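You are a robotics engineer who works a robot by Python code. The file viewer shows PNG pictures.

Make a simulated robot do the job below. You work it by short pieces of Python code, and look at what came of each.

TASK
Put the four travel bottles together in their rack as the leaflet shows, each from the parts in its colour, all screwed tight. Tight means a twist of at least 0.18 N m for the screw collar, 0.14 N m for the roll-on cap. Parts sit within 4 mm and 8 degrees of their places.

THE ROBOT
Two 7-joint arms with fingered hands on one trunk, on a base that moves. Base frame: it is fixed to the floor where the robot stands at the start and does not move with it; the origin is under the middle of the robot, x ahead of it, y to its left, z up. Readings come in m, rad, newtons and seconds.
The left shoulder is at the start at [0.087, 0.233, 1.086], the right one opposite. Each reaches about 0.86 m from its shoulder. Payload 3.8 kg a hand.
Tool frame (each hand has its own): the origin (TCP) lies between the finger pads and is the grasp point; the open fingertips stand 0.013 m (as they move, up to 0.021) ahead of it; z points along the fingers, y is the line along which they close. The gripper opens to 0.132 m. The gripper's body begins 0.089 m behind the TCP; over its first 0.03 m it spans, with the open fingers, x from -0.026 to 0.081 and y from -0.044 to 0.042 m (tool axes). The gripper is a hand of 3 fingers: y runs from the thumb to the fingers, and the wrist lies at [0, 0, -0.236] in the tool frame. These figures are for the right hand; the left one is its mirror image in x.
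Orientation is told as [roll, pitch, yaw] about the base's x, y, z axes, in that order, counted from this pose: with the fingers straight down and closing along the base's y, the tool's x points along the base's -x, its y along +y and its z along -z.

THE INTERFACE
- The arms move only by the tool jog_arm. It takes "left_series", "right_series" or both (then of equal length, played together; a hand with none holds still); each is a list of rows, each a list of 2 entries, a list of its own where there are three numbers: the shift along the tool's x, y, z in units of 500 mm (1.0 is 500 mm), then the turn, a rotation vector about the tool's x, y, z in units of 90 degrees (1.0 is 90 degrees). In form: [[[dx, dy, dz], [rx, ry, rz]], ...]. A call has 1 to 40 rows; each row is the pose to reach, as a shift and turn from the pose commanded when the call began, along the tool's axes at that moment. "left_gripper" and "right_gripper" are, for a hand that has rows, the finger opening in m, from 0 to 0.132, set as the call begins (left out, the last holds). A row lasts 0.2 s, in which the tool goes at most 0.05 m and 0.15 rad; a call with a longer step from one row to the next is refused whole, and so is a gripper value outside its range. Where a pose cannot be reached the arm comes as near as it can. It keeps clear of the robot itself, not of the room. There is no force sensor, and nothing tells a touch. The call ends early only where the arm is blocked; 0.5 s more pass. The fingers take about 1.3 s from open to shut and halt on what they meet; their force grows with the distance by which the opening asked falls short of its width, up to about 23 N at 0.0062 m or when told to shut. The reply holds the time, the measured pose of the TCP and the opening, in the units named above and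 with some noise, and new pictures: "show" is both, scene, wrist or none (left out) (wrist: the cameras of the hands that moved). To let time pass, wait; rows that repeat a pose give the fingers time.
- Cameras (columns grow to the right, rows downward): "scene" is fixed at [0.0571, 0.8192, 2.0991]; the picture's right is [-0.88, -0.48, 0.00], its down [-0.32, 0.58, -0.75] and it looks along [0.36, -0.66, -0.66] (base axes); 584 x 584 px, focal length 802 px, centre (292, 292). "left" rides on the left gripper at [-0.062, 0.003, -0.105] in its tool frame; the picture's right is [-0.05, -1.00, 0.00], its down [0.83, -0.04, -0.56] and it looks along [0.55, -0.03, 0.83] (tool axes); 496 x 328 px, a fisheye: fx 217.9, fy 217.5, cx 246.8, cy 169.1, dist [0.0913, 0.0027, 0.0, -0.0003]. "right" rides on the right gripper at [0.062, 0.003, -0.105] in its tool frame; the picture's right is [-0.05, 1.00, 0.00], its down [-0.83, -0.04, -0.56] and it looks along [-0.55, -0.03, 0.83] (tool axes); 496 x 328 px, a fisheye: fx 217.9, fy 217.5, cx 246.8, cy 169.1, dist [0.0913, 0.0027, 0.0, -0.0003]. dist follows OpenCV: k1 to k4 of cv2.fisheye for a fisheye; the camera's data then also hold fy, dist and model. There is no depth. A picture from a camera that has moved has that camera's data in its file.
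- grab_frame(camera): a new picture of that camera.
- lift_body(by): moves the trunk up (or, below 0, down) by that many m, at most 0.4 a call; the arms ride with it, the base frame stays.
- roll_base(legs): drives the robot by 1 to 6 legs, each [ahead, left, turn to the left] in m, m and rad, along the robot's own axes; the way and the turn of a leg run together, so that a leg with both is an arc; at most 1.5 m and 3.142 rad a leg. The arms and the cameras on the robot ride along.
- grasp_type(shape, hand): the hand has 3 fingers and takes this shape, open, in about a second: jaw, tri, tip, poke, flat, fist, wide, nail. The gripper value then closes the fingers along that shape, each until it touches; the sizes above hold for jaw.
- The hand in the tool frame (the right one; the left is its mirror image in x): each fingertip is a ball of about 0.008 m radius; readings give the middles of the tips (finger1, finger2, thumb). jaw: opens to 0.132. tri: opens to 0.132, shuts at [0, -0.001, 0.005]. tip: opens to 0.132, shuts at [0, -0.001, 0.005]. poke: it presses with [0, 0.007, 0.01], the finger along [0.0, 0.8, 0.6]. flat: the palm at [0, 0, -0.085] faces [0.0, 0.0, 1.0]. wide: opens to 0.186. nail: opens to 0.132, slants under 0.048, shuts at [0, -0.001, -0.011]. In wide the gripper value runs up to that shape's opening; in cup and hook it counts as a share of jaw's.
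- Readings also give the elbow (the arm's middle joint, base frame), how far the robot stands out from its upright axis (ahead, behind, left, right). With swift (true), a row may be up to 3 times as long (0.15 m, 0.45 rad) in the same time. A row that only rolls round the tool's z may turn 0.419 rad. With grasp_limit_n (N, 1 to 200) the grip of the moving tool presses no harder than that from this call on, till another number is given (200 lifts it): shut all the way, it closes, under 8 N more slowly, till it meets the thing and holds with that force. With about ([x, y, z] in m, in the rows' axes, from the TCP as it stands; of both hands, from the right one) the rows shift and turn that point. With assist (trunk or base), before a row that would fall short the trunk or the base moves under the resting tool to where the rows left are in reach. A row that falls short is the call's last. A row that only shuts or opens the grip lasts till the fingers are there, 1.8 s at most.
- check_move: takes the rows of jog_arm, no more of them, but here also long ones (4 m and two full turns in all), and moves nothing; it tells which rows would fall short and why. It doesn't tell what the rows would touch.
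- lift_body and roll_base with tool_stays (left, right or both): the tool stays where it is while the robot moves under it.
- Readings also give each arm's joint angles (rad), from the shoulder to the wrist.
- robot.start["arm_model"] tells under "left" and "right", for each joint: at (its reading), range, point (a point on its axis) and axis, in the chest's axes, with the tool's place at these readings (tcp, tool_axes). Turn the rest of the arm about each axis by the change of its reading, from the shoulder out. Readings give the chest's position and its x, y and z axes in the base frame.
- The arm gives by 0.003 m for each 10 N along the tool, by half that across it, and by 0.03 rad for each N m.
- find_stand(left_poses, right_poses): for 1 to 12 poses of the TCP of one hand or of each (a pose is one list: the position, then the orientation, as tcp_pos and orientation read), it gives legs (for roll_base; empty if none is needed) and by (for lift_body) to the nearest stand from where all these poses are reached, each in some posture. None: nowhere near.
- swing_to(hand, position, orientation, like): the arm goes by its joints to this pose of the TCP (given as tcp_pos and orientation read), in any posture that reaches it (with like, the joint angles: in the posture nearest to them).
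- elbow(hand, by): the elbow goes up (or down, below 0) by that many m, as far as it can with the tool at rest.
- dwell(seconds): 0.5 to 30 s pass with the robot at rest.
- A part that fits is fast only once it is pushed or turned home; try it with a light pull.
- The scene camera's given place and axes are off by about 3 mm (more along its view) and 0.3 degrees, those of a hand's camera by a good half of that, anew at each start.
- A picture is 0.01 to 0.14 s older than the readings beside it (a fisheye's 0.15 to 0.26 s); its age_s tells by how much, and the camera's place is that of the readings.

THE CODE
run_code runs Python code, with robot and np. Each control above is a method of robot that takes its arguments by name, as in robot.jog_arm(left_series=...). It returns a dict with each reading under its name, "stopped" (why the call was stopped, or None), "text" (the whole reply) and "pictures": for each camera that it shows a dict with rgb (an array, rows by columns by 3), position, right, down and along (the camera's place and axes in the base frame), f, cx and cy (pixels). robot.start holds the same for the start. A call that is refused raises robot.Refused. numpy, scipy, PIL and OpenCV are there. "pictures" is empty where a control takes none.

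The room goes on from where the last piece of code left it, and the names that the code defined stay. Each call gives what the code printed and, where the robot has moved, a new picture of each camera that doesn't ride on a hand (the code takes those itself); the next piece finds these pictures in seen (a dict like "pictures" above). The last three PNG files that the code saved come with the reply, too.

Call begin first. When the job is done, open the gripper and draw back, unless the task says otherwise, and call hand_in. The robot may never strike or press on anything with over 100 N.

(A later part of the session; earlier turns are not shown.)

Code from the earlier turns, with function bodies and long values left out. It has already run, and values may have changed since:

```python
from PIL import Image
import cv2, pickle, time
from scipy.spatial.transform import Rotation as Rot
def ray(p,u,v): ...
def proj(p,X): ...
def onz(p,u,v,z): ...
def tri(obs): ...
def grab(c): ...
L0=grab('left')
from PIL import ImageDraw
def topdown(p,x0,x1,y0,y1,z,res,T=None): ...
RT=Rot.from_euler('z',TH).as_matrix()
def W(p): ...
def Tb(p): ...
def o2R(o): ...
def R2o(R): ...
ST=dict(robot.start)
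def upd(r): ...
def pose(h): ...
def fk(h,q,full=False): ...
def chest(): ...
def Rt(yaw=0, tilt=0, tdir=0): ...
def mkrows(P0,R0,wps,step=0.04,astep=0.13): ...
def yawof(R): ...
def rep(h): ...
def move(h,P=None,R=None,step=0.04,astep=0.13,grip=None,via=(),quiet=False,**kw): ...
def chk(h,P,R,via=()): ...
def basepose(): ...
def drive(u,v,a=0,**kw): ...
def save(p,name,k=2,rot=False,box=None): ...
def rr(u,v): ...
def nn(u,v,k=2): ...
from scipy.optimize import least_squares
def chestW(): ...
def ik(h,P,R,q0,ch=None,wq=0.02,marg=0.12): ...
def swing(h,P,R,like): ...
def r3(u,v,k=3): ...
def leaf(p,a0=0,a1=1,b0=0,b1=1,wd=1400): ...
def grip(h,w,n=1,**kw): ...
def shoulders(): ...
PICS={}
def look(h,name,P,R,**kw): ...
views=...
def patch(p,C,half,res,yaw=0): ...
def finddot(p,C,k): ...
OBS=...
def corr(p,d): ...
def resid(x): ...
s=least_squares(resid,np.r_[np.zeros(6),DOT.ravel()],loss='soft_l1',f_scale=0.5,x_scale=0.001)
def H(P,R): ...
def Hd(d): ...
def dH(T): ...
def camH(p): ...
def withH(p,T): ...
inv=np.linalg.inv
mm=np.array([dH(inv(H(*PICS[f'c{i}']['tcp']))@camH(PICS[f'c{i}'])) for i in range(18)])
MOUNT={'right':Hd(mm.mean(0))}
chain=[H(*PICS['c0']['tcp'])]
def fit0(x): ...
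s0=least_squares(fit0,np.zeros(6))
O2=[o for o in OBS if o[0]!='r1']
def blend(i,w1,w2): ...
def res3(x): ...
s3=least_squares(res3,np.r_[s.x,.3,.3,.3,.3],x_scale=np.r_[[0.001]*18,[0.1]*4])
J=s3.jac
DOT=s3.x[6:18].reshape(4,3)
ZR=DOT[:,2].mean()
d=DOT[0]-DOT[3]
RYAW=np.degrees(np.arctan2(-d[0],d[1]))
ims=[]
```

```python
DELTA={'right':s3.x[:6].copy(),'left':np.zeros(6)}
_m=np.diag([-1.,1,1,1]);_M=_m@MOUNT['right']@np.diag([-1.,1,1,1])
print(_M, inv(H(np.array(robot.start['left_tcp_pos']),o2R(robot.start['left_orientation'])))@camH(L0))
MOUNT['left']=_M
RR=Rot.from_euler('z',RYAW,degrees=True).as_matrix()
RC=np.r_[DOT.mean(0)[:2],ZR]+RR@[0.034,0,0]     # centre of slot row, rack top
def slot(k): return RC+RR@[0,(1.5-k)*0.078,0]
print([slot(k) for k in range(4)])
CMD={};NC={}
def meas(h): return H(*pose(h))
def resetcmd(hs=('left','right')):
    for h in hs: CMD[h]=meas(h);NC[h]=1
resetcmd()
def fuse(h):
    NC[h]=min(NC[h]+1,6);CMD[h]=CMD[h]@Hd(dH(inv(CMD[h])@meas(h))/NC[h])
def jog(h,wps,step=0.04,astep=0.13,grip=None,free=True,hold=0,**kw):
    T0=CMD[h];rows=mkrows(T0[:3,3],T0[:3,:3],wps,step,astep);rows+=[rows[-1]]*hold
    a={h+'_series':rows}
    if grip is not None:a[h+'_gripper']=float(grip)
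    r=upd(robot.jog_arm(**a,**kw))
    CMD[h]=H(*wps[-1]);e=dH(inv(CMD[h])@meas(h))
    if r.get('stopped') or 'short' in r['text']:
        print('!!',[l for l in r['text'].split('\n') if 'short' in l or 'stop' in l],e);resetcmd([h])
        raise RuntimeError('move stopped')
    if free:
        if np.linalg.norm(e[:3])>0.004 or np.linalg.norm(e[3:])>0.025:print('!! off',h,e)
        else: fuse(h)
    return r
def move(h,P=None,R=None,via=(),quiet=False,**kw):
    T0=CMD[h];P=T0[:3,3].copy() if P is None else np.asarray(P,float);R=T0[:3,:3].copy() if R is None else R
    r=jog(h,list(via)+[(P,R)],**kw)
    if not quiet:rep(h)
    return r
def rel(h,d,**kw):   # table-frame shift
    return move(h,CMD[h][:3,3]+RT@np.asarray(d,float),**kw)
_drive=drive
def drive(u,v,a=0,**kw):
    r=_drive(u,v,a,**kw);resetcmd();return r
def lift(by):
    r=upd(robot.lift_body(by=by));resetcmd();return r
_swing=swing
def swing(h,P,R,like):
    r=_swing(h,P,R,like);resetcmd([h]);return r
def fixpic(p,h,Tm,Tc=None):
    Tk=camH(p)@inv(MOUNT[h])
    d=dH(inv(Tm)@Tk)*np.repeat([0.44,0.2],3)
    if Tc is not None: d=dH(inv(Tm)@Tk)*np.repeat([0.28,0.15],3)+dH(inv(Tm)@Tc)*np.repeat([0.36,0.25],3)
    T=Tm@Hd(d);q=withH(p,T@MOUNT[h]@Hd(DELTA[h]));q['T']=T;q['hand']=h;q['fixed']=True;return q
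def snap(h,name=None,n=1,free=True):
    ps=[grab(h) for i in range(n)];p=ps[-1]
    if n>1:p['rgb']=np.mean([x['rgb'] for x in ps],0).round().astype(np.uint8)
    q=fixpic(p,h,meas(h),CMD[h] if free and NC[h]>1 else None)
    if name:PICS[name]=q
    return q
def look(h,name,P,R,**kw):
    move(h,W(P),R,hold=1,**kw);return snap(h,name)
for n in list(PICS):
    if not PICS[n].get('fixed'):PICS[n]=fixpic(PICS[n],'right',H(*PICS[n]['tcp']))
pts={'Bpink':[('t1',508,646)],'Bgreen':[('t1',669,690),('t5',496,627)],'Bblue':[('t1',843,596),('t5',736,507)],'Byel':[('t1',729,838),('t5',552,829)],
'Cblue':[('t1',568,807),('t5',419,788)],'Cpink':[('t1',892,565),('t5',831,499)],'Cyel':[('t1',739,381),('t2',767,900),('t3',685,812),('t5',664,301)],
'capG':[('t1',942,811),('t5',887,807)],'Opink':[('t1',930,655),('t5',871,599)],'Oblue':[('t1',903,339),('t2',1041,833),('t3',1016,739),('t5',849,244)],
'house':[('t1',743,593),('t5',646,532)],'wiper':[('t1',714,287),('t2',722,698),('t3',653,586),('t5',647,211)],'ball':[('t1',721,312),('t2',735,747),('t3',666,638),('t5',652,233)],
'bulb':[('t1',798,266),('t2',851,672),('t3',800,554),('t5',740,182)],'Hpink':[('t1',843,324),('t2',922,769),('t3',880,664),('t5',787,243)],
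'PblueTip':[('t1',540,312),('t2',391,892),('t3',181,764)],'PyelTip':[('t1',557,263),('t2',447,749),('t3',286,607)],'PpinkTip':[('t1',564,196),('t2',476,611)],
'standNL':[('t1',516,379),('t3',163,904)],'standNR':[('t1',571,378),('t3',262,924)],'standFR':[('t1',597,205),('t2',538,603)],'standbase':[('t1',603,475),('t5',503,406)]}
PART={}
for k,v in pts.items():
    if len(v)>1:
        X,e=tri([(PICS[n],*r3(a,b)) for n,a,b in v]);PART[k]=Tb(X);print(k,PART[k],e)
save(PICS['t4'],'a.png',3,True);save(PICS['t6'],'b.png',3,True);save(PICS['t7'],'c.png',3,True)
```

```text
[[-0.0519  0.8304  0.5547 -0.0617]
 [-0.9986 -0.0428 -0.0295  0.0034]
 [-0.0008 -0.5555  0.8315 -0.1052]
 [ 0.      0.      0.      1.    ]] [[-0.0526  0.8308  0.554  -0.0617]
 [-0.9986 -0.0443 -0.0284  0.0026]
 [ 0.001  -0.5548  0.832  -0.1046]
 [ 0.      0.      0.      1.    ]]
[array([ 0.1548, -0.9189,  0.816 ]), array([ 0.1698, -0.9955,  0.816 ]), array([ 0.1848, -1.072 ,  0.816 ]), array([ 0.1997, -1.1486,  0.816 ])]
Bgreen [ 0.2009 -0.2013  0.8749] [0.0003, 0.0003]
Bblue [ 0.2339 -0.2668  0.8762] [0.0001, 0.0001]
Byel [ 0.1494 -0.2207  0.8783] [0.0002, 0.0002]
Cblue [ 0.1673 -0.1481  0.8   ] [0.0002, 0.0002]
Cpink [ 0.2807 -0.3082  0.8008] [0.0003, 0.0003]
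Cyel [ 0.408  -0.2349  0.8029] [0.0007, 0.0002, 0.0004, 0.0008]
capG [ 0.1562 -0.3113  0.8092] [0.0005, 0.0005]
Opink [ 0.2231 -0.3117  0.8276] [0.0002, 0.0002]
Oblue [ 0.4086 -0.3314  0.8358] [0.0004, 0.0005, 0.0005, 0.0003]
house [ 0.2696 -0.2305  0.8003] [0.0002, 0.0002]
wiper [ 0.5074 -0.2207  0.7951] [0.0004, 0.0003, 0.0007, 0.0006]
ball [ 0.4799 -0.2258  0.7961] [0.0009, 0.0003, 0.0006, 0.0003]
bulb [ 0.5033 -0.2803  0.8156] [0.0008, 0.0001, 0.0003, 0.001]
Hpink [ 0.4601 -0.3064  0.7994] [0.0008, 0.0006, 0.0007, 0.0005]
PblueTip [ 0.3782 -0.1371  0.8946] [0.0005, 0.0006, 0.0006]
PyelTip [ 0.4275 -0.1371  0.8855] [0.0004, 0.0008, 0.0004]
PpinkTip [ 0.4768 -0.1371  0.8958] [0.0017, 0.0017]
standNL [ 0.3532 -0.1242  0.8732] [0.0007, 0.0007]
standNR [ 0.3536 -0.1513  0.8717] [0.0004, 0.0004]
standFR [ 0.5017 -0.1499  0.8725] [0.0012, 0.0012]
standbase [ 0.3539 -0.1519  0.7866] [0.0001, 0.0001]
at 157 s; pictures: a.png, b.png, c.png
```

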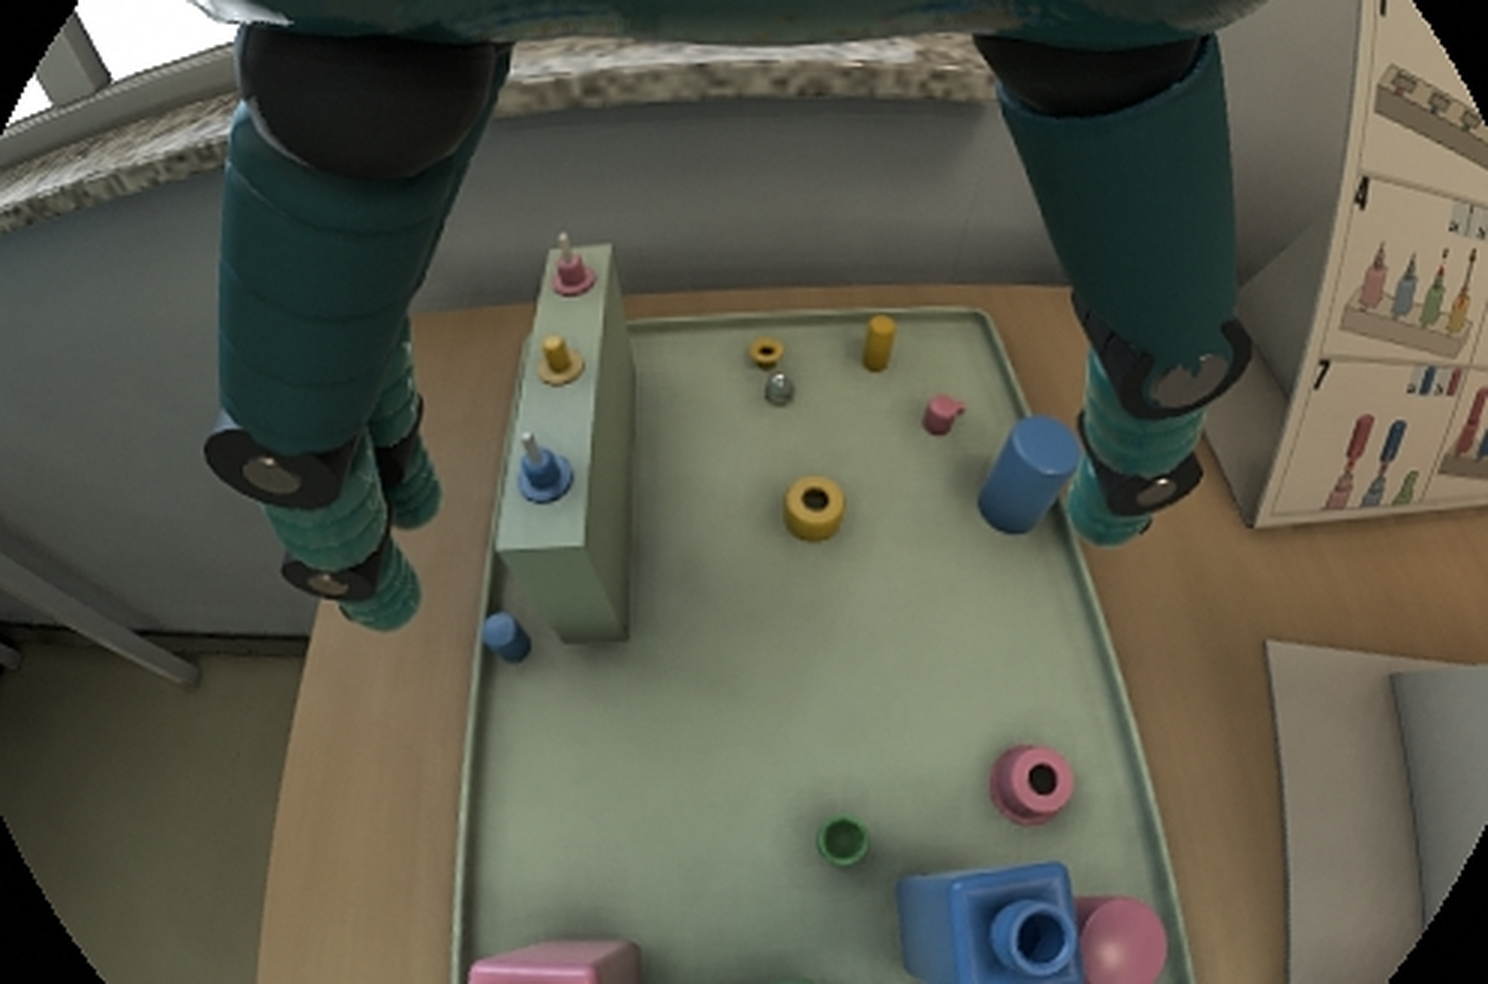

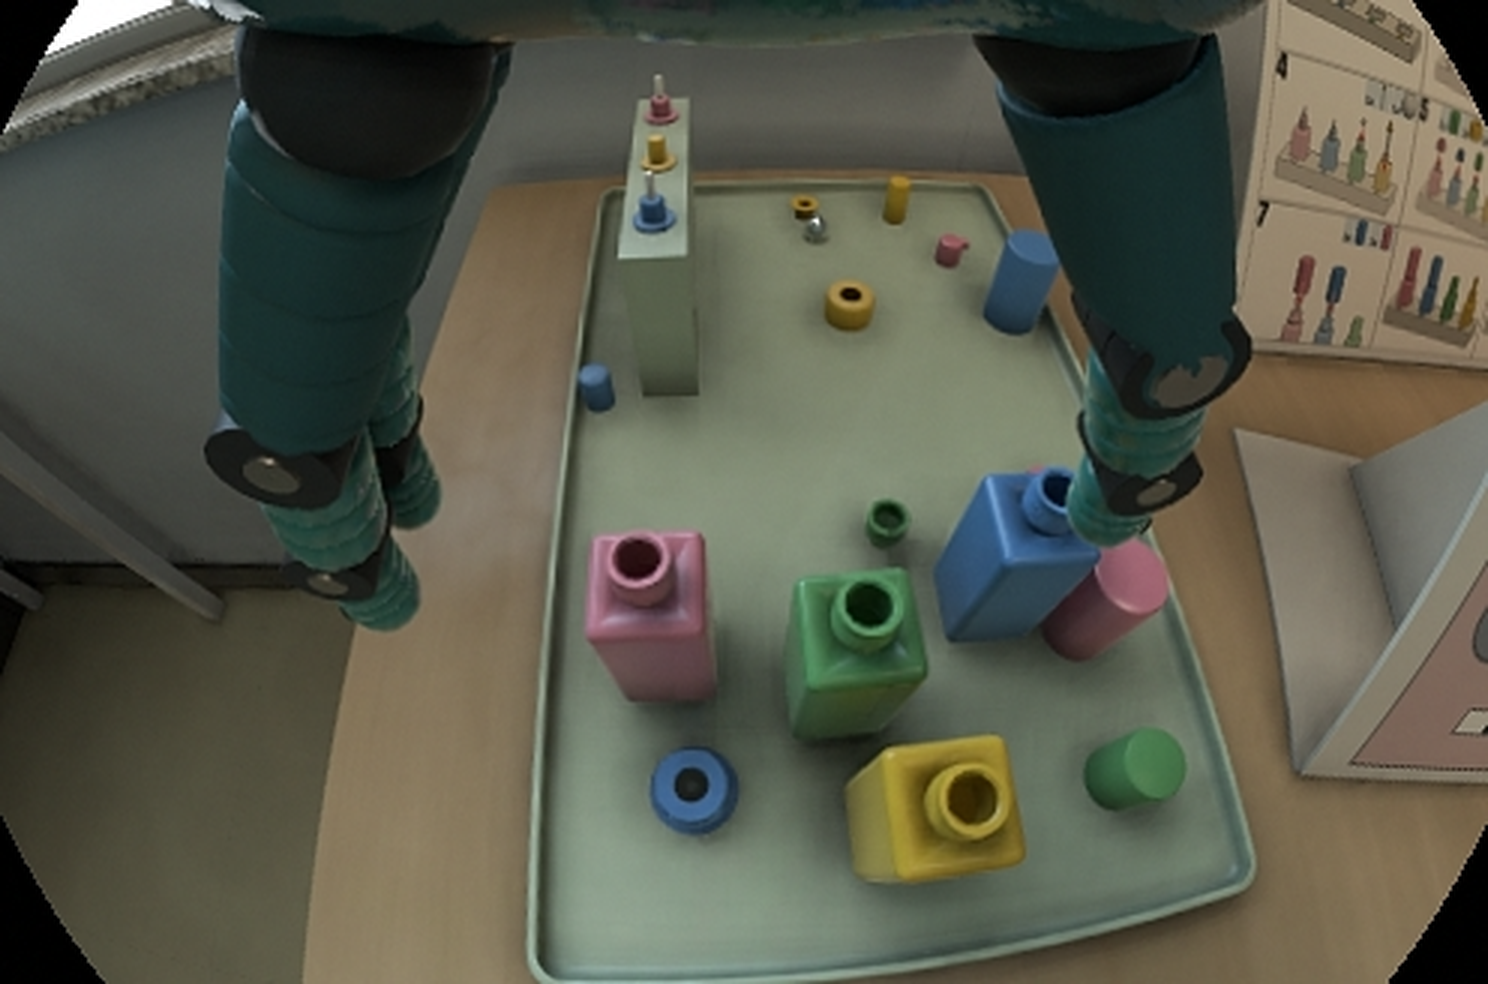

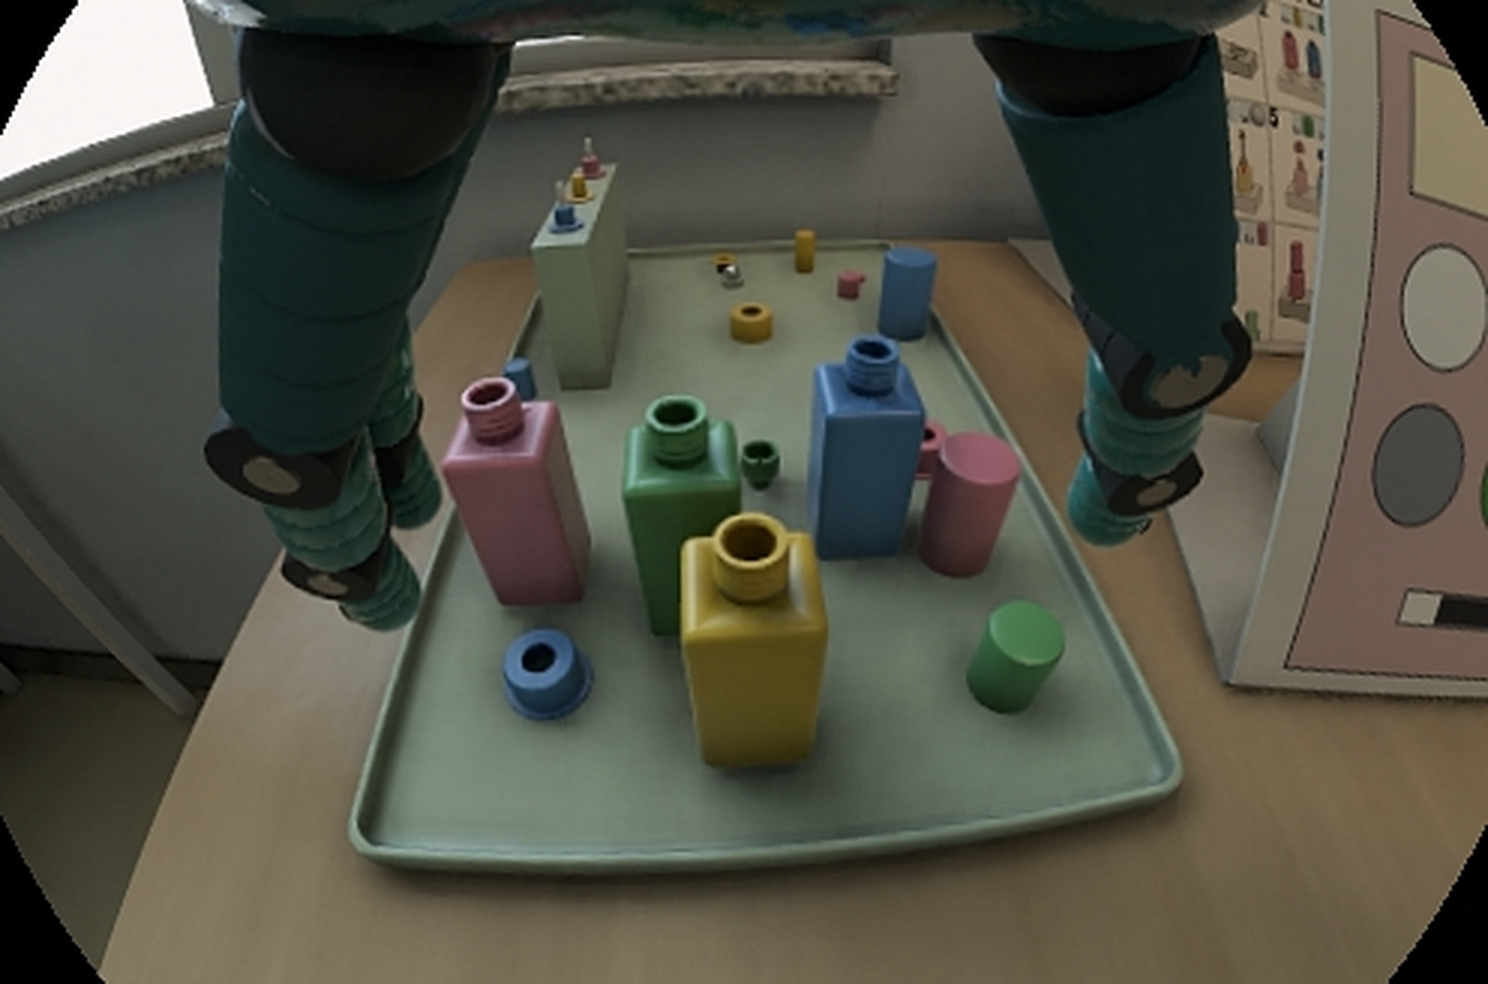

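```python
def bright(im,pc=99):
    im=im.astype(float);m=np.percentile(im.max(-1),pc);return (np.clip(im/m,0,1)**0.8*250).astype(np.uint8)
def side(p,C,hw,z0,z1,res=0.0001,grid=0.005,label='',models=()):
    o=Tb(p['position']);d=np.r_[C[0]-o[0],C[1]-o[1],0];d/=np.linalg.norm(d);e=np.array([d[1],-d[0],0])
    a=np.arange(-hw,hw,res);z=np.arange(z1,z0,-res);A,Z=np.meshgrid(a,z)
    P=np.r_[C[0],C[1],0]+A[...,None]*e+Z[...,None]*[0,0,1]
    uv=proj(p,W(P)).astype(np.float32)
    im=Image.fromarray(bright(cv2.remap(p['rgb'],uv[...,0],uv[...,1],cv2.INTER_CUBIC)));D=ImageDraw.Draw(im,'RGBA')
    for g in np.arange(-np.floor(hw/grid),np.floor(hw/grid)+1)*grid:
        x=(g+hw)/res;D.line([(x,0),(x,im.height)],fill=(255,255,255,140 if abs(g)<1e-9 else 50))
    for g in np.arange(np.ceil(z0/grid),np.floor(z1/grid)+1)*grid:
        y=(z1-g)/res;D.line([(0,y),(im.width,y)],fill=(255,255,255,50));D.text((1,y-10),f'{g*1000:.0f}',fill='white')
    for M in models:
        M=np.asarray(M);t=((np.r_[C[0],C[1],0]-o)@d)/((M-o)@d);Q=o+(M-o)*t[:,None]
        D.line([(float(((q-np.r_[C[0],C[1],0])@e+hw)/res),float((z1-q[2])/res)) for q in Q],fill=(255,0,0,200))
    D.text((40,2),label+f' el{np.degrees(np.arctan2(o[2]-(z0+z1)/2,np.hypot(C[0]-o[0],C[1]-o[1]))):.0f} az{np.degrees(np.arctan2(d[1],d[0])):.0f}',fill='yellow')
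    return im
def top(p,C,half,res=0.0001,yaw=0,grid=0.005,label='',circ=()):
    im,P,uv=patch(p,np.asarray(C),half,res,yaw);im=Image.fromarray(bright(im));D=ImageDraw.Draw(im,'RGBA');n=im.width//2
    for g in np.arange(-np.floor(half/grid),np.floor(half/grid)+1)*grid:
        x=n+g/res;al=(255,255,255,140 if abs(g)<1e-9 else 50);D.line([(x,0),(x,im.height)],fill=al);D.line([(0,x),(im.width,x)],fill=al)
    for r in circ:D.ellipse([n-r/res,n-r/res,n+r/res,n+r/res],outline=(255,0,0,200))
    D.text((2,2),label,fill='yellow');return im
def sheet(ims,name,wmax=1500):
    rows=[[]];w=0
    for im in ims:
        if w+im.width>wmax and rows[-1]:rows.append([]);w=0
        rows[-1].append(im);w+=im.width+4
    Hh=sum(max(i.height for i in r)+4 for r in rows);Wd=max(sum(i.width+4 for i in r) for r in rows)
    S=Image.new('RGB',(Wd,Hh));y=0
    for r in rows:
        x=0
        for i in r:S.paste(i,(x,y));x+=i.width+4
        y+=max(i.height for i in r)+4
    S.save(name)
PART['Bpink']=Tb(tri([(PICS[n],*r3(a,b)) for n,a,b in [('t1',508,646),('t6',638,557),('t7',489,393)]])[0])
PART['Hblue']=Tb(tri([(PICS[n],*r3(a,b)) for n,a,b in [('t1',514,462),('t4',500,629),('t6',594,373),('t7',518,364)]])[0])
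print(PART['Bpink'],PART['Hblue'])
sheet([side(PICS['t7'],PART[k],0.03,0.765,0.895,0.00017,label=k) for k in['Bpink','Bblue','Byel']]+[top(PICS[n],np.r_[PART[k][:2],z],0.03,0.00017,label=k) for n,k,z in[('t6','Bpink',0.862),('t5','Bblue',0.862),('t6','Bgreen',0.862),('t1','Byel',0.862)]],'a.png')
sheet([side(PICS[n],PART[k],0.018,0.765,0.845,0.0001,label=k) for n,k in[('t7','Cblue'),('t7','capG'),('t7','Opink'),('t7','house'),('t4','Cyel'),('t3','Oblue'),('t3','wiper'),('t3','ball')]],'b.png')
sheet([side(PICS[n],PART[k],0.018,0.77,0.825,0.0001,label=k) for n,k in[('t3','bulb'),('t3','Hpink'),('t6','Hblue')]]+[side(PICS[n],PART[k],0.018,0.855,0.905,0.0001,label=k) for n,k in[('t3','PblueTip'),('t4','PblueTip'),('t3','PyelTip'),('t4','PyelTip'),('t4','PpinkTip')]],'c.png')
```

```text
[ 0.2198 -0.1397  0.8723] [ 0.3524 -0.1032  0.8049]
at 157 s; pictures: a.png, b.png, c.png
```

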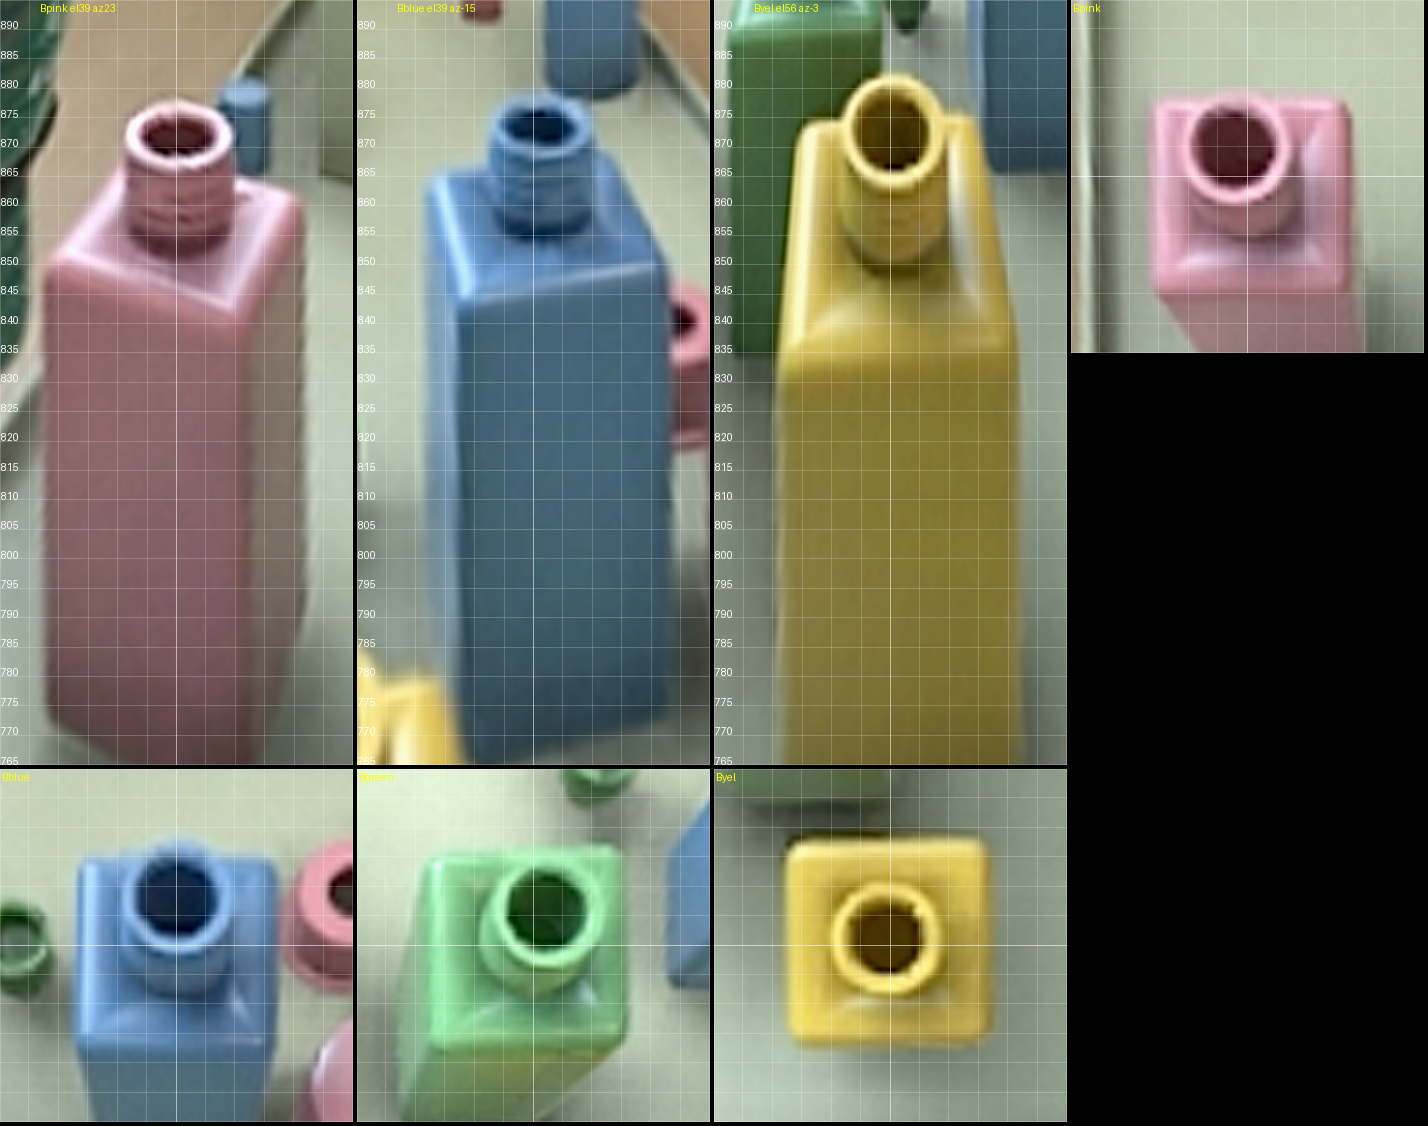

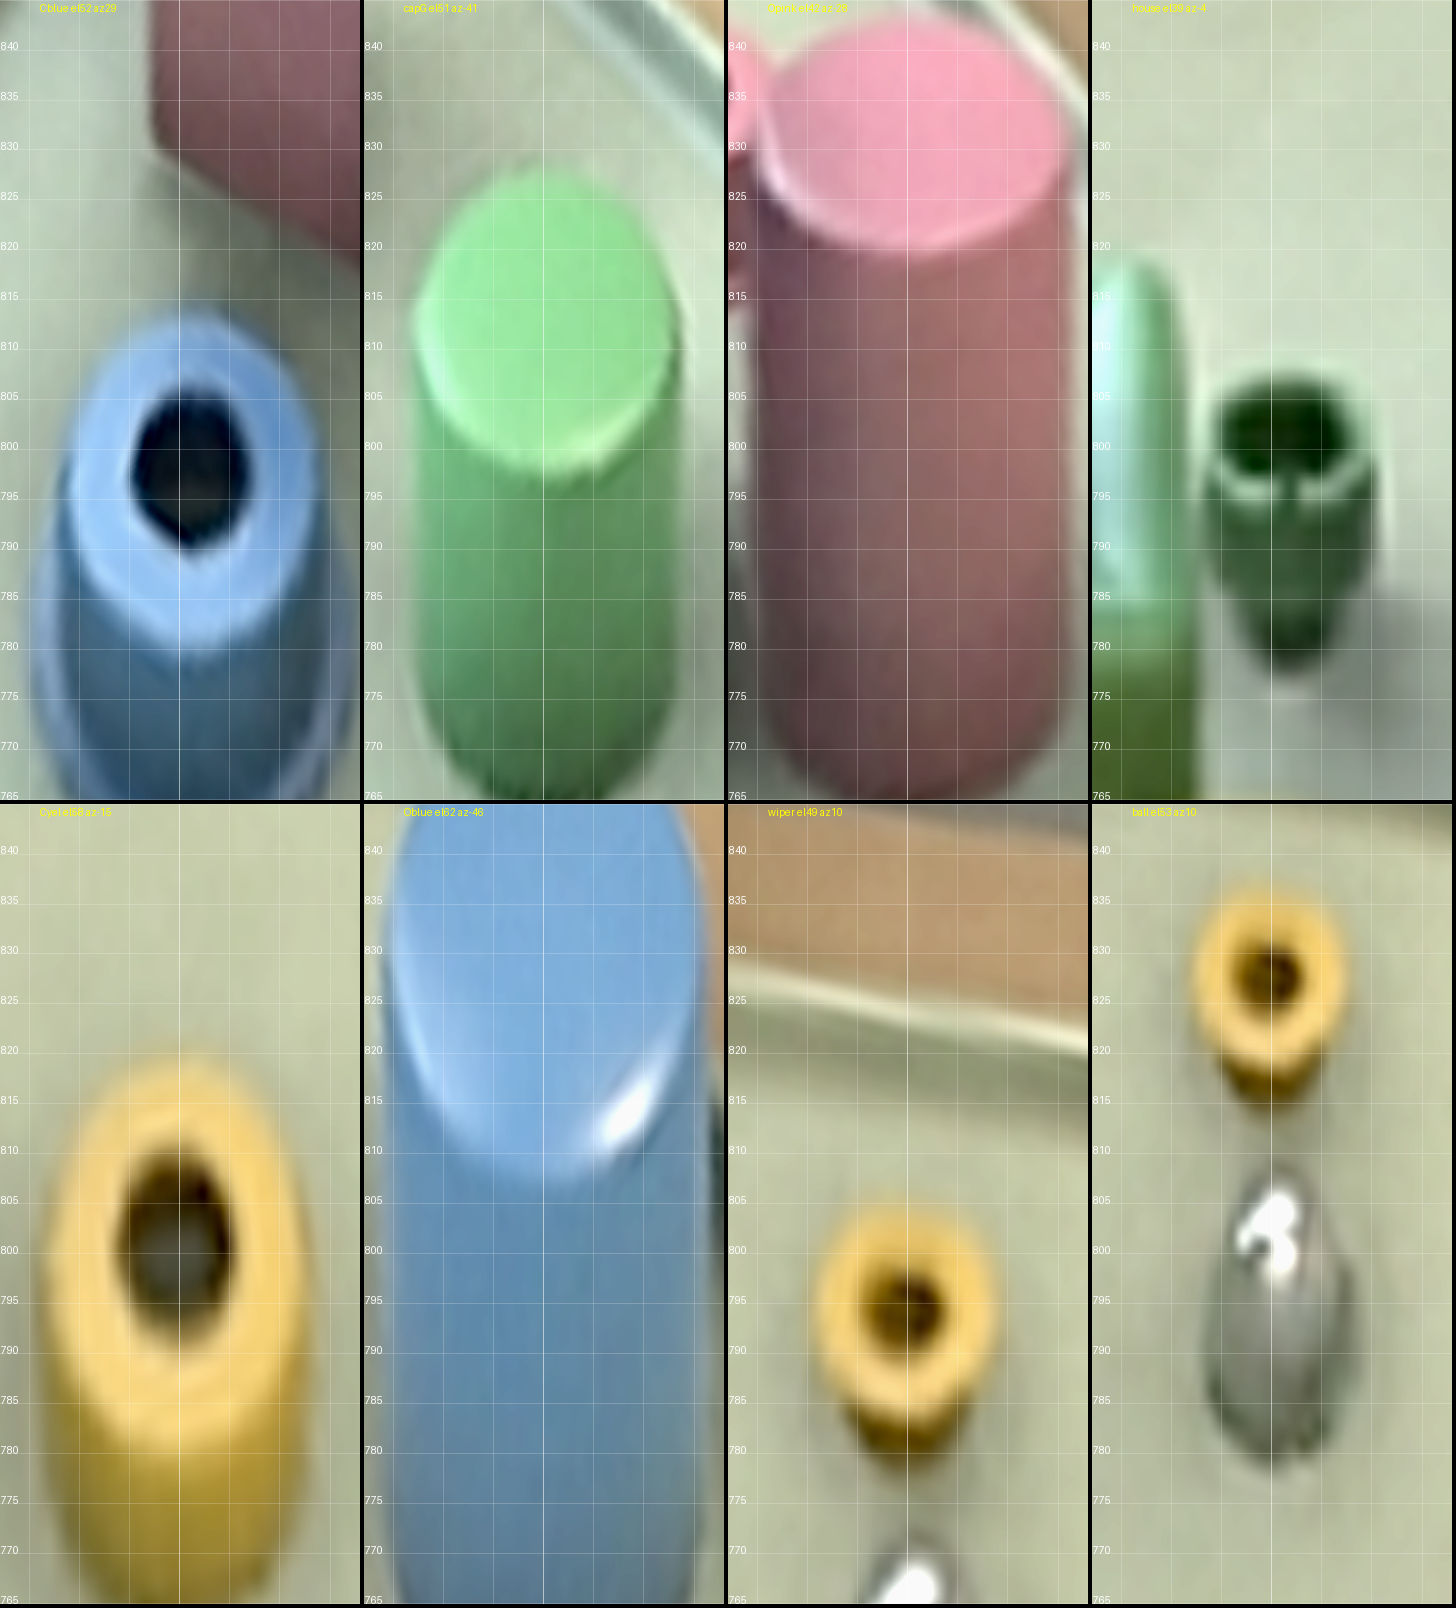

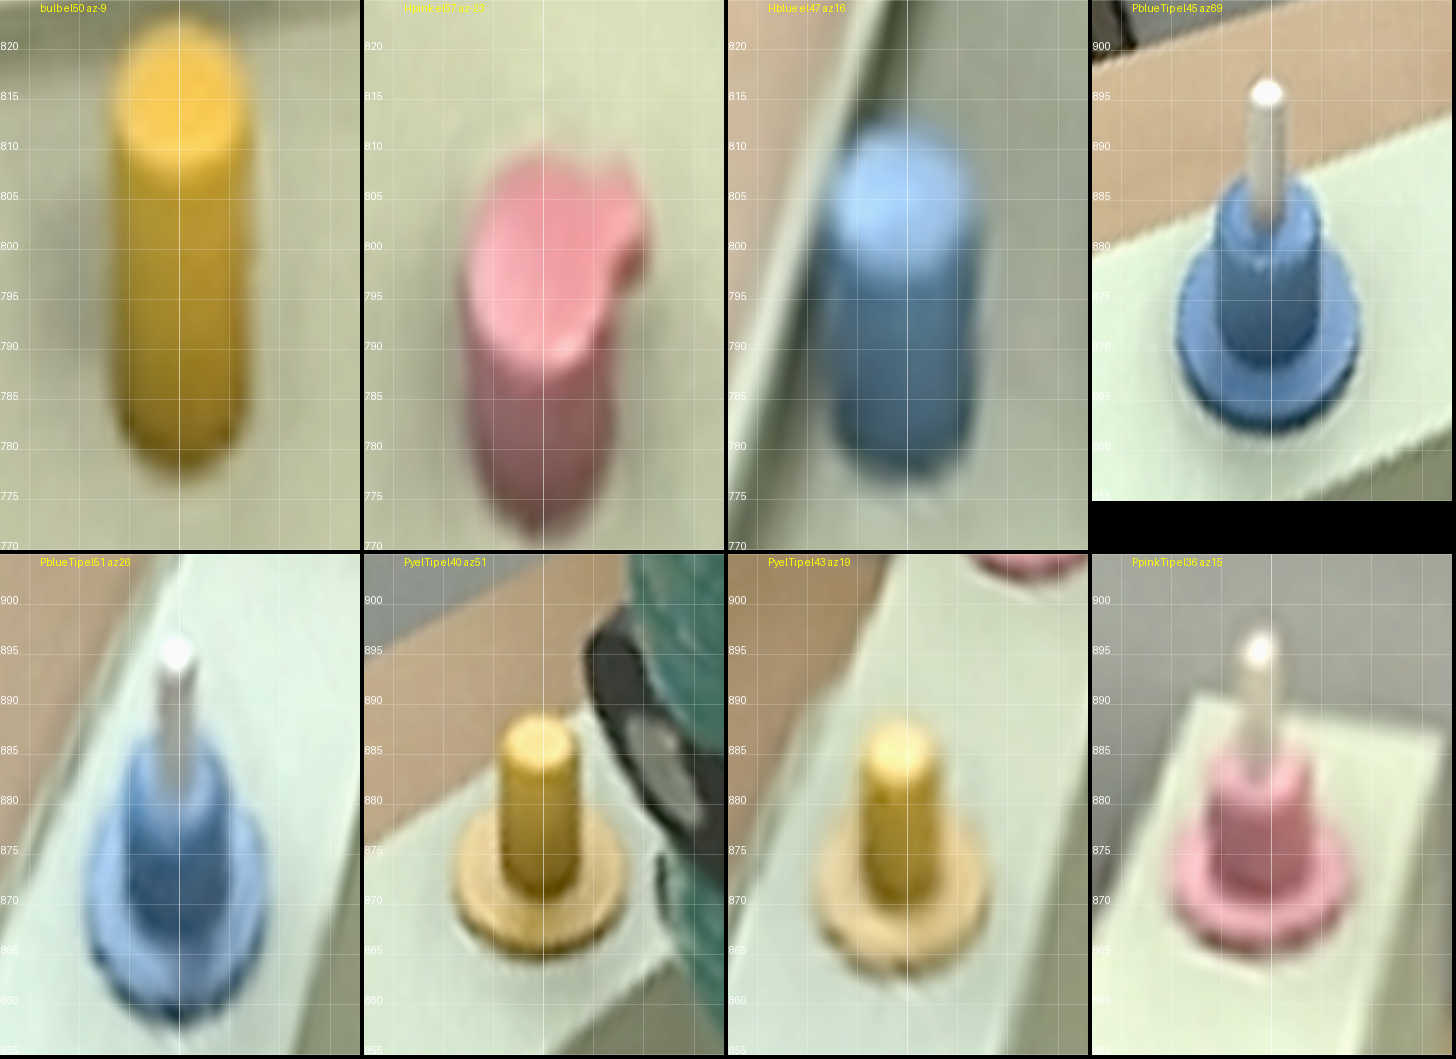

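```python
def toolplane(p,x,y0=-0.1,y1=0.1,z0=-0.08,z1=0.02,res=0.0003):
    T=p['T'];Y,Z=np.meshgrid(np.arange(y1,y0,-res),np.arange(z0,z1,res))
    P=np.stack([0*Y+x,Y,Z],-1)@T[:3,:3].T+T[:3,3]
    uv=proj(p,P).astype(np.float32)
    im=Image.fromarray(bright(cv2.remap(p['rgb'],uv[...,0],uv[...,1],cv2.INTER_CUBIC)));D=ImageDraw.Draw(im,'RGBA')
    for g in np.arange(y0,y1,0.01):D.line([((y1-g)/res,0),((y1-g)/res,im.height)],fill=(255,255,255,70));D.text(((y1-g)/res,0),f'{g*1000:.0f}')
    for g in np.arange(z0,z1,0.01):D.line([(0,(g-z0)/res),(im.width,(g-z0)/res)],fill=(255,255,255,70));D.text((0,(g-z0)/res),f'{g*1000:.0f}')
    return im
ims=[]
for w in[0.06,0.025]:
    grip('right',w,2);p_=snap('right');ims+=[toolplane(p_,0.012),toolplane(p_,0)]
sheet(ims,'a.png')
def Rl(hd,pitch): return Rt(hd,90-pitch,hd)
c,C=chestW();u0,v0,_=basepose()
for bu,bv in[(-0.33,-0.95),(-0.38,-0.95)]:
  ch=(c+RT@[bu-u0,bv-v0,0],C)
  for P,hd,pt in[([0.09,-1.0,0.84],0,25),([0.09,-0.96,0.84],11,25),([0.12,-1.13,0.84],-15,25),([-0.05,-0.85,0.95],-30,25)]:
    q,e,ea,el=ik('left',W(P),Rl(hd,pt),[1.0,0.6,-0.8,1.8,-1.2,1.0,0],ch);print(bu,P,q.round(2),round(e,4),round(ea,3),el.round(3))
  print(ik('right',W([0.2,-1.15,0.87]),Rt(101),ST['right_joint angles'],ch),ik('right',W([0.155,-0.92,0.97]),Rt(101),ST['right_joint angles'],ch))
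```

```text
-0.33 [0.09, -1.0, 0.84] [ 1.78  0.14 -1.98  1.96 -2.73  1.89  0.9 ] 0.0 0.0 [ 0.029 -0.809  1.111]
-0.33 [0.09, -0.96, 0.84] [ 1.91  0.09 -2.07  1.95 -2.45  1.89  1.15] 0.0 0.0 [ 0.024 -0.836  1.143]
-0.33 [0.12, -1.13, 0.84] [ 1.91 -0.03 -1.99  1.65 -2.74  1.5   0.75] 0.0 0.0 [ 0.008 -0.869  1.135]
-0.33 [-0.05, -0.85, 0.95] [-0.62 -0.28 -0.25  2.39 -2.19  0.72 -2.88] 0.1179 0.206 [-0.513 -0.811  0.924]
(array([ 1.5298,  0.9616, -1.2381,  1.5333,  1.5078, -1.4752, -2.4498]), 3.767413950917358e-06, 1.0754626609987133e-05, array([-0.0107, -1.3602,  1.1366])) (array([ 1.8303,  0.4891, -1.1964,  1.3953,  1.5862, -1.6613, -2.0564]), 4.2959886606447284e-06, 1.0443157720760202e-05, array([ 0.0408, -1.1951,  1.179 ]))
-0.38 [0.09, -1.0, 0.84] [ 1.82  0.2  -2.    1.87 -2.74  1.73  0.85] 0.0 0.0 [-0.014 -0.794  1.127]
-0.38 [0.09, -0.96, 0.84] [ 1.72  0.25 -1.91  1.86 -2.72  1.89  0.84] 0.0 0.0 [-0.014 -0.772  1.1  ]
-0.38 [0.12, -1.13, 0.84] [ 1.92  0.01 -2.02  1.53 -2.74  1.35  0.72] 0.0 0.0 [-0.037 -0.86   1.142]
-0.38 [-0.05, -0.85, 0.95] [-0.22 -0.28 -0.07  2.39 -2.48  0.99 -2.47] 0.1078 0.148 [-0.467 -0.797  0.86 ]
(array([ 1.5742,  0.8425, -1.2443,  1.2521,  1.5149, -1.4839, -2.6079]), 5.6031438800946345e-06, 1.411645311736553e-05, array([-0.0414, -1.3246,  1.1338])) (array([ 1.8605,  0.413 , -1.2103,  1.1229,  1.5728, -1.6542, -2.248 ]), 6.684731185055337e-06, 1.531374007580407e-05, array([-0.0096, -1.1686,  1.1815]))
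at 161 s; pictures: scene, a.png
```

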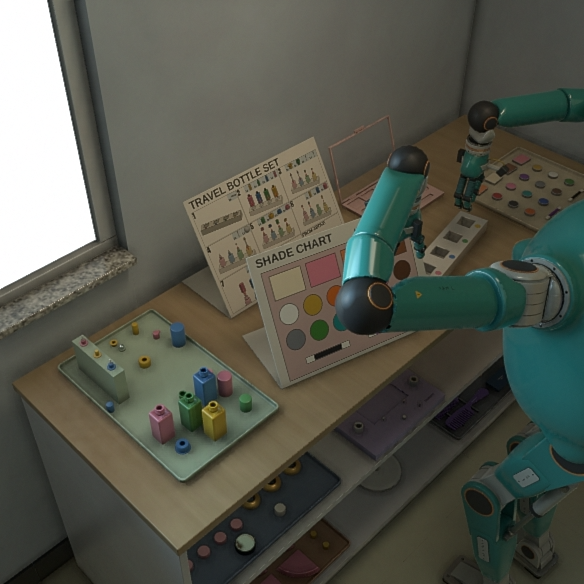

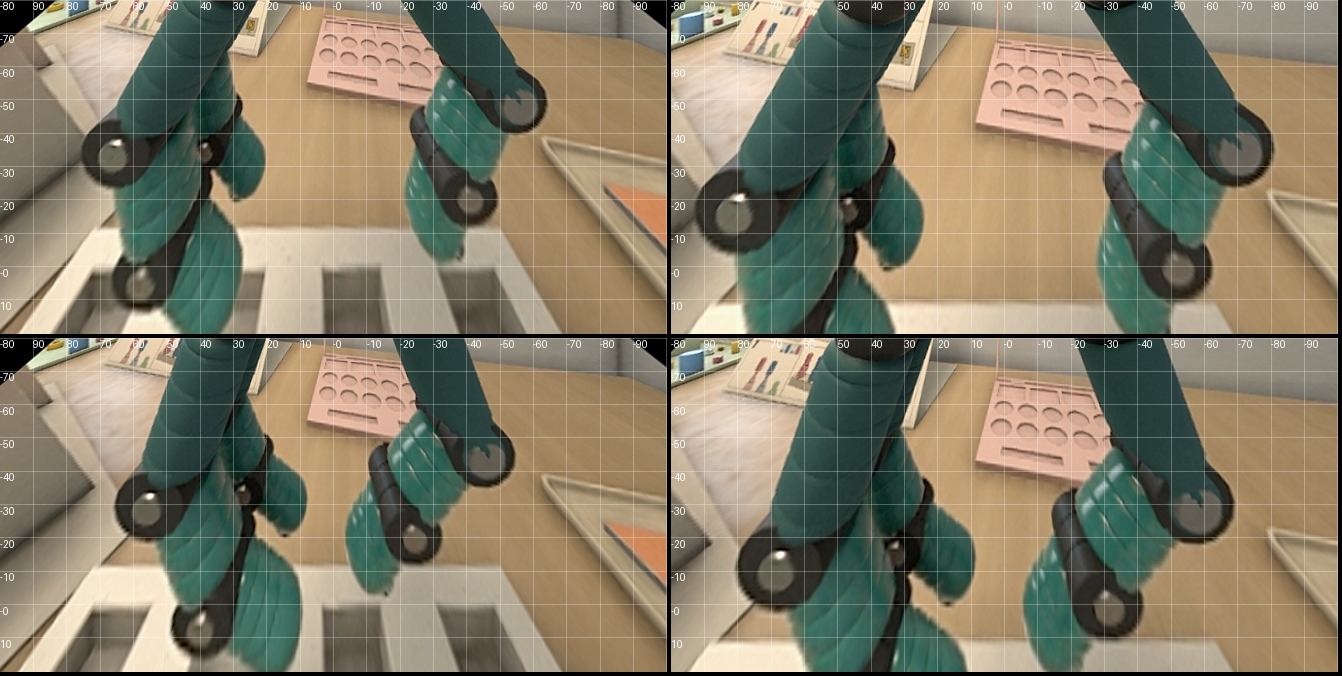

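```python
def leftview(k,hd=0,tilt=40,dist=0.17,zc=0.89):
    R=Rt(180+hd,tilt,hd);s_=slot(k) if np.isscalar(k) else k
    cam=np.r_[s_[0]-dist*np.cos(np.radians(hd)),s_[1]-dist*np.sin(np.radians(hd)),zc]
    return W(cam)-R@MOUNT['left'][:3,3],R
for bu,bv in[(-0.36,-0.93)]:
  ch=(c+RT@[bu-u0,bv-v0,0],C)
  for k,hd in[(0,11),(1,11),(2,11),(3,11),(3,-10)]:
    P,R=leftview(k,hd)
    q,e,ea,el=ik('left',P,R,[1.6,0.6,-1.1,1.8,1.6,-1.3,0],ch);print(k,Tb(P).round(3),q.round(2),round(e,4),round(ea,3),el.round(3))
  for P,R in[([-0.08,-0.75,0.98],Rt(180,20,0)),([-0.05,-0.85,0.95],Rt(180,30,0))]:
    q,e,ea,el=ik('left',W(P),R,[1.6,0.6,-1.1,1.8,1.6,-1.3,0],ch);print(P,q.round(2),round(e,4),round(ea,3),el.round(3))
```

```text
0 [ 0.1   -0.926  0.849] [ 1.63  0.5  -1.55  1.98  0.69 -1.71  0.53] 0.0 0.0 [ 0.011 -0.671  1.103]
1 [ 0.115 -1.003  0.849] [ 1.72  0.28 -1.57  1.7   0.78 -1.63  0.51] 0.0 0.0 [ 0.01  -0.748  1.114]
2 [ 0.13  -1.079  0.849] [ 1.81  0.05 -1.59  1.35  0.87 -1.53  0.44] 0.0 0.0 [-0.012 -0.824  1.122]
3 [ 0.145 -1.156  0.849] [ 1.88 -0.24 -1.62  0.83  0.97 -1.39  0.27] 0.0 0.0 [-0.064 -0.905  1.118]
3 [ 0.146 -1.136  0.849] [ 1.8   0.05 -1.58  1.29  0.79 -1.28  0.12] 0.0 0.0 [-0.012 -0.824  1.119]
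[-0.08, -0.75, 0.98] [ 1.46  1.07 -0.78  2.39  1.57 -1.89  0.05] 0.0806 0.169 [-0.051 -0.495  1.146]
[-0.05, -0.85, 0.95] [ 1.73  0.64 -1.27  2.39  1.2  -1.89  0.53] 0.0514 0.105 [ 0.013 -0.64   1.158]
at 161 s; pictures: none, as the robot has not moved
```

```python
def B(p):  # base-relative -> world
    x,y,a=ST['robot x, y, heading'];return np.array([x,y,0])+Rot.from_euler('z',a).apply(p)
def RB(R): return Rot.from_euler('z',basepose()[2]).as_matrix()@R
move('right',W([0.10,-1.10,1.0]),Rt(11),grip=0.06)
drive(-0.40,-0.80);drive(-0.75,-0.6)
swing('left',B([0.42,0.22,1.03]),Rt(180,25,0),[1.6,1.1,-1.0,2.1,1.5,-1.6,-0.2])
```

```text
right T [ 0.1004 -1.0992  1.0017] rpy [-0.1 -0.2 11. ] open 0.0593 q [1.567, 1.41, -1.011, 2.155, 1.778, -1.644, -0.646] elb [-0.058 -1.353  1.211]
base [-0.405 -0.799 -0.011] [0.442, 0.28, 0.597, 0.562]
base [-0.744 -0.597 -0.014] [0.442, 0.28, 0.596, 0.562]
left T [-0.3207 -0.3824  1.0295] rpy [   0.2   24.8 -179.8] open 0.1319 q [1.3, 1.279, -0.585, 2.384, 1.379, -1.772, -0.241] elb [-0.487 -0.103  1.155]
at 172 s; pictures: scene
```

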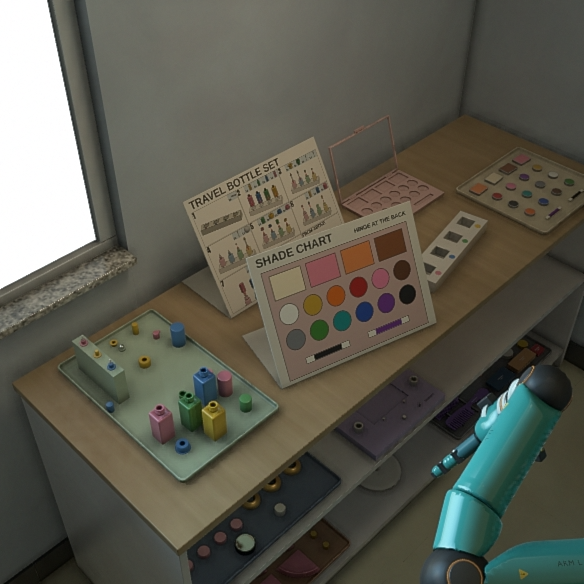

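```python
def route(pts):
    u0,v0,a0=basepose();legs=[]
    for u,v,a in pts:
        a=np.radians(a)
        if abs(a-a0)>0.008:legs.append([0,0,float(a-a0)]);a0=a
        d=Rot.from_euler('z',-a0).apply([u-u0,v-v0,0])
        if np.linalg.norm(d)>0.004:legs.append([float(d[0]),float(d[1]),0])
        u0,v0=u,v
    if legs:upd(robot.roll_base(legs=legs));upd(robot.dwell(seconds=0.5))
    resetcmd();print('base',np.round(basepose(),3))
route([(-0.48,-0.92,0),(-0.36,-0.92,0)])
move('right',W([0.12,-1.28,1.0]),Rt(60))
P,R=leftview(1,11)
move('left',W([0.06,-0.95,0.98]),Rt(191,35,11))
move('left',P+[0,0,0.05],R);move('left',P,R,hold=1)
pl=snap('left','l0');save(pl,'a.png',2,True)
```

```text
base [-0.359 -0.924 -0.003]
right T [ 0.1223 -1.2813  0.9992] rpy [ 0.1  0.1 60.4] open 0.0594 q [1.457, 1.447, -0.967, 1.714, 1.7, -1.686, -1.99] elb [-0.134 -1.433  1.2  ]
left T [ 0.0598 -0.9487  0.9794] rpy [   0.    35.1 -169.1] open 0.1319 q [1.967, 0.497, -1.414, 2.065, 1.161, -1.747, 0.588] elb [ 0.014 -0.694  1.227]
left T [ 0.114  -1.004   0.8985] rpy [  -0.2   39.9 -169.1] open 0.1319 q [1.873, 0.281, -1.574, 1.728, 0.929, -1.623, 0.532] elb [ 0.012 -0.748  1.164]
left T [ 0.116  -1.0025  0.8487] rpy [   0.1   40.  -169.1] open 0.1319 q [1.81, 0.239, -1.655, 1.676, 0.853, -1.564, 0.571] elb [ 0.009 -0.755  1.137]
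at 185 s; pictures: scene, a.png
```

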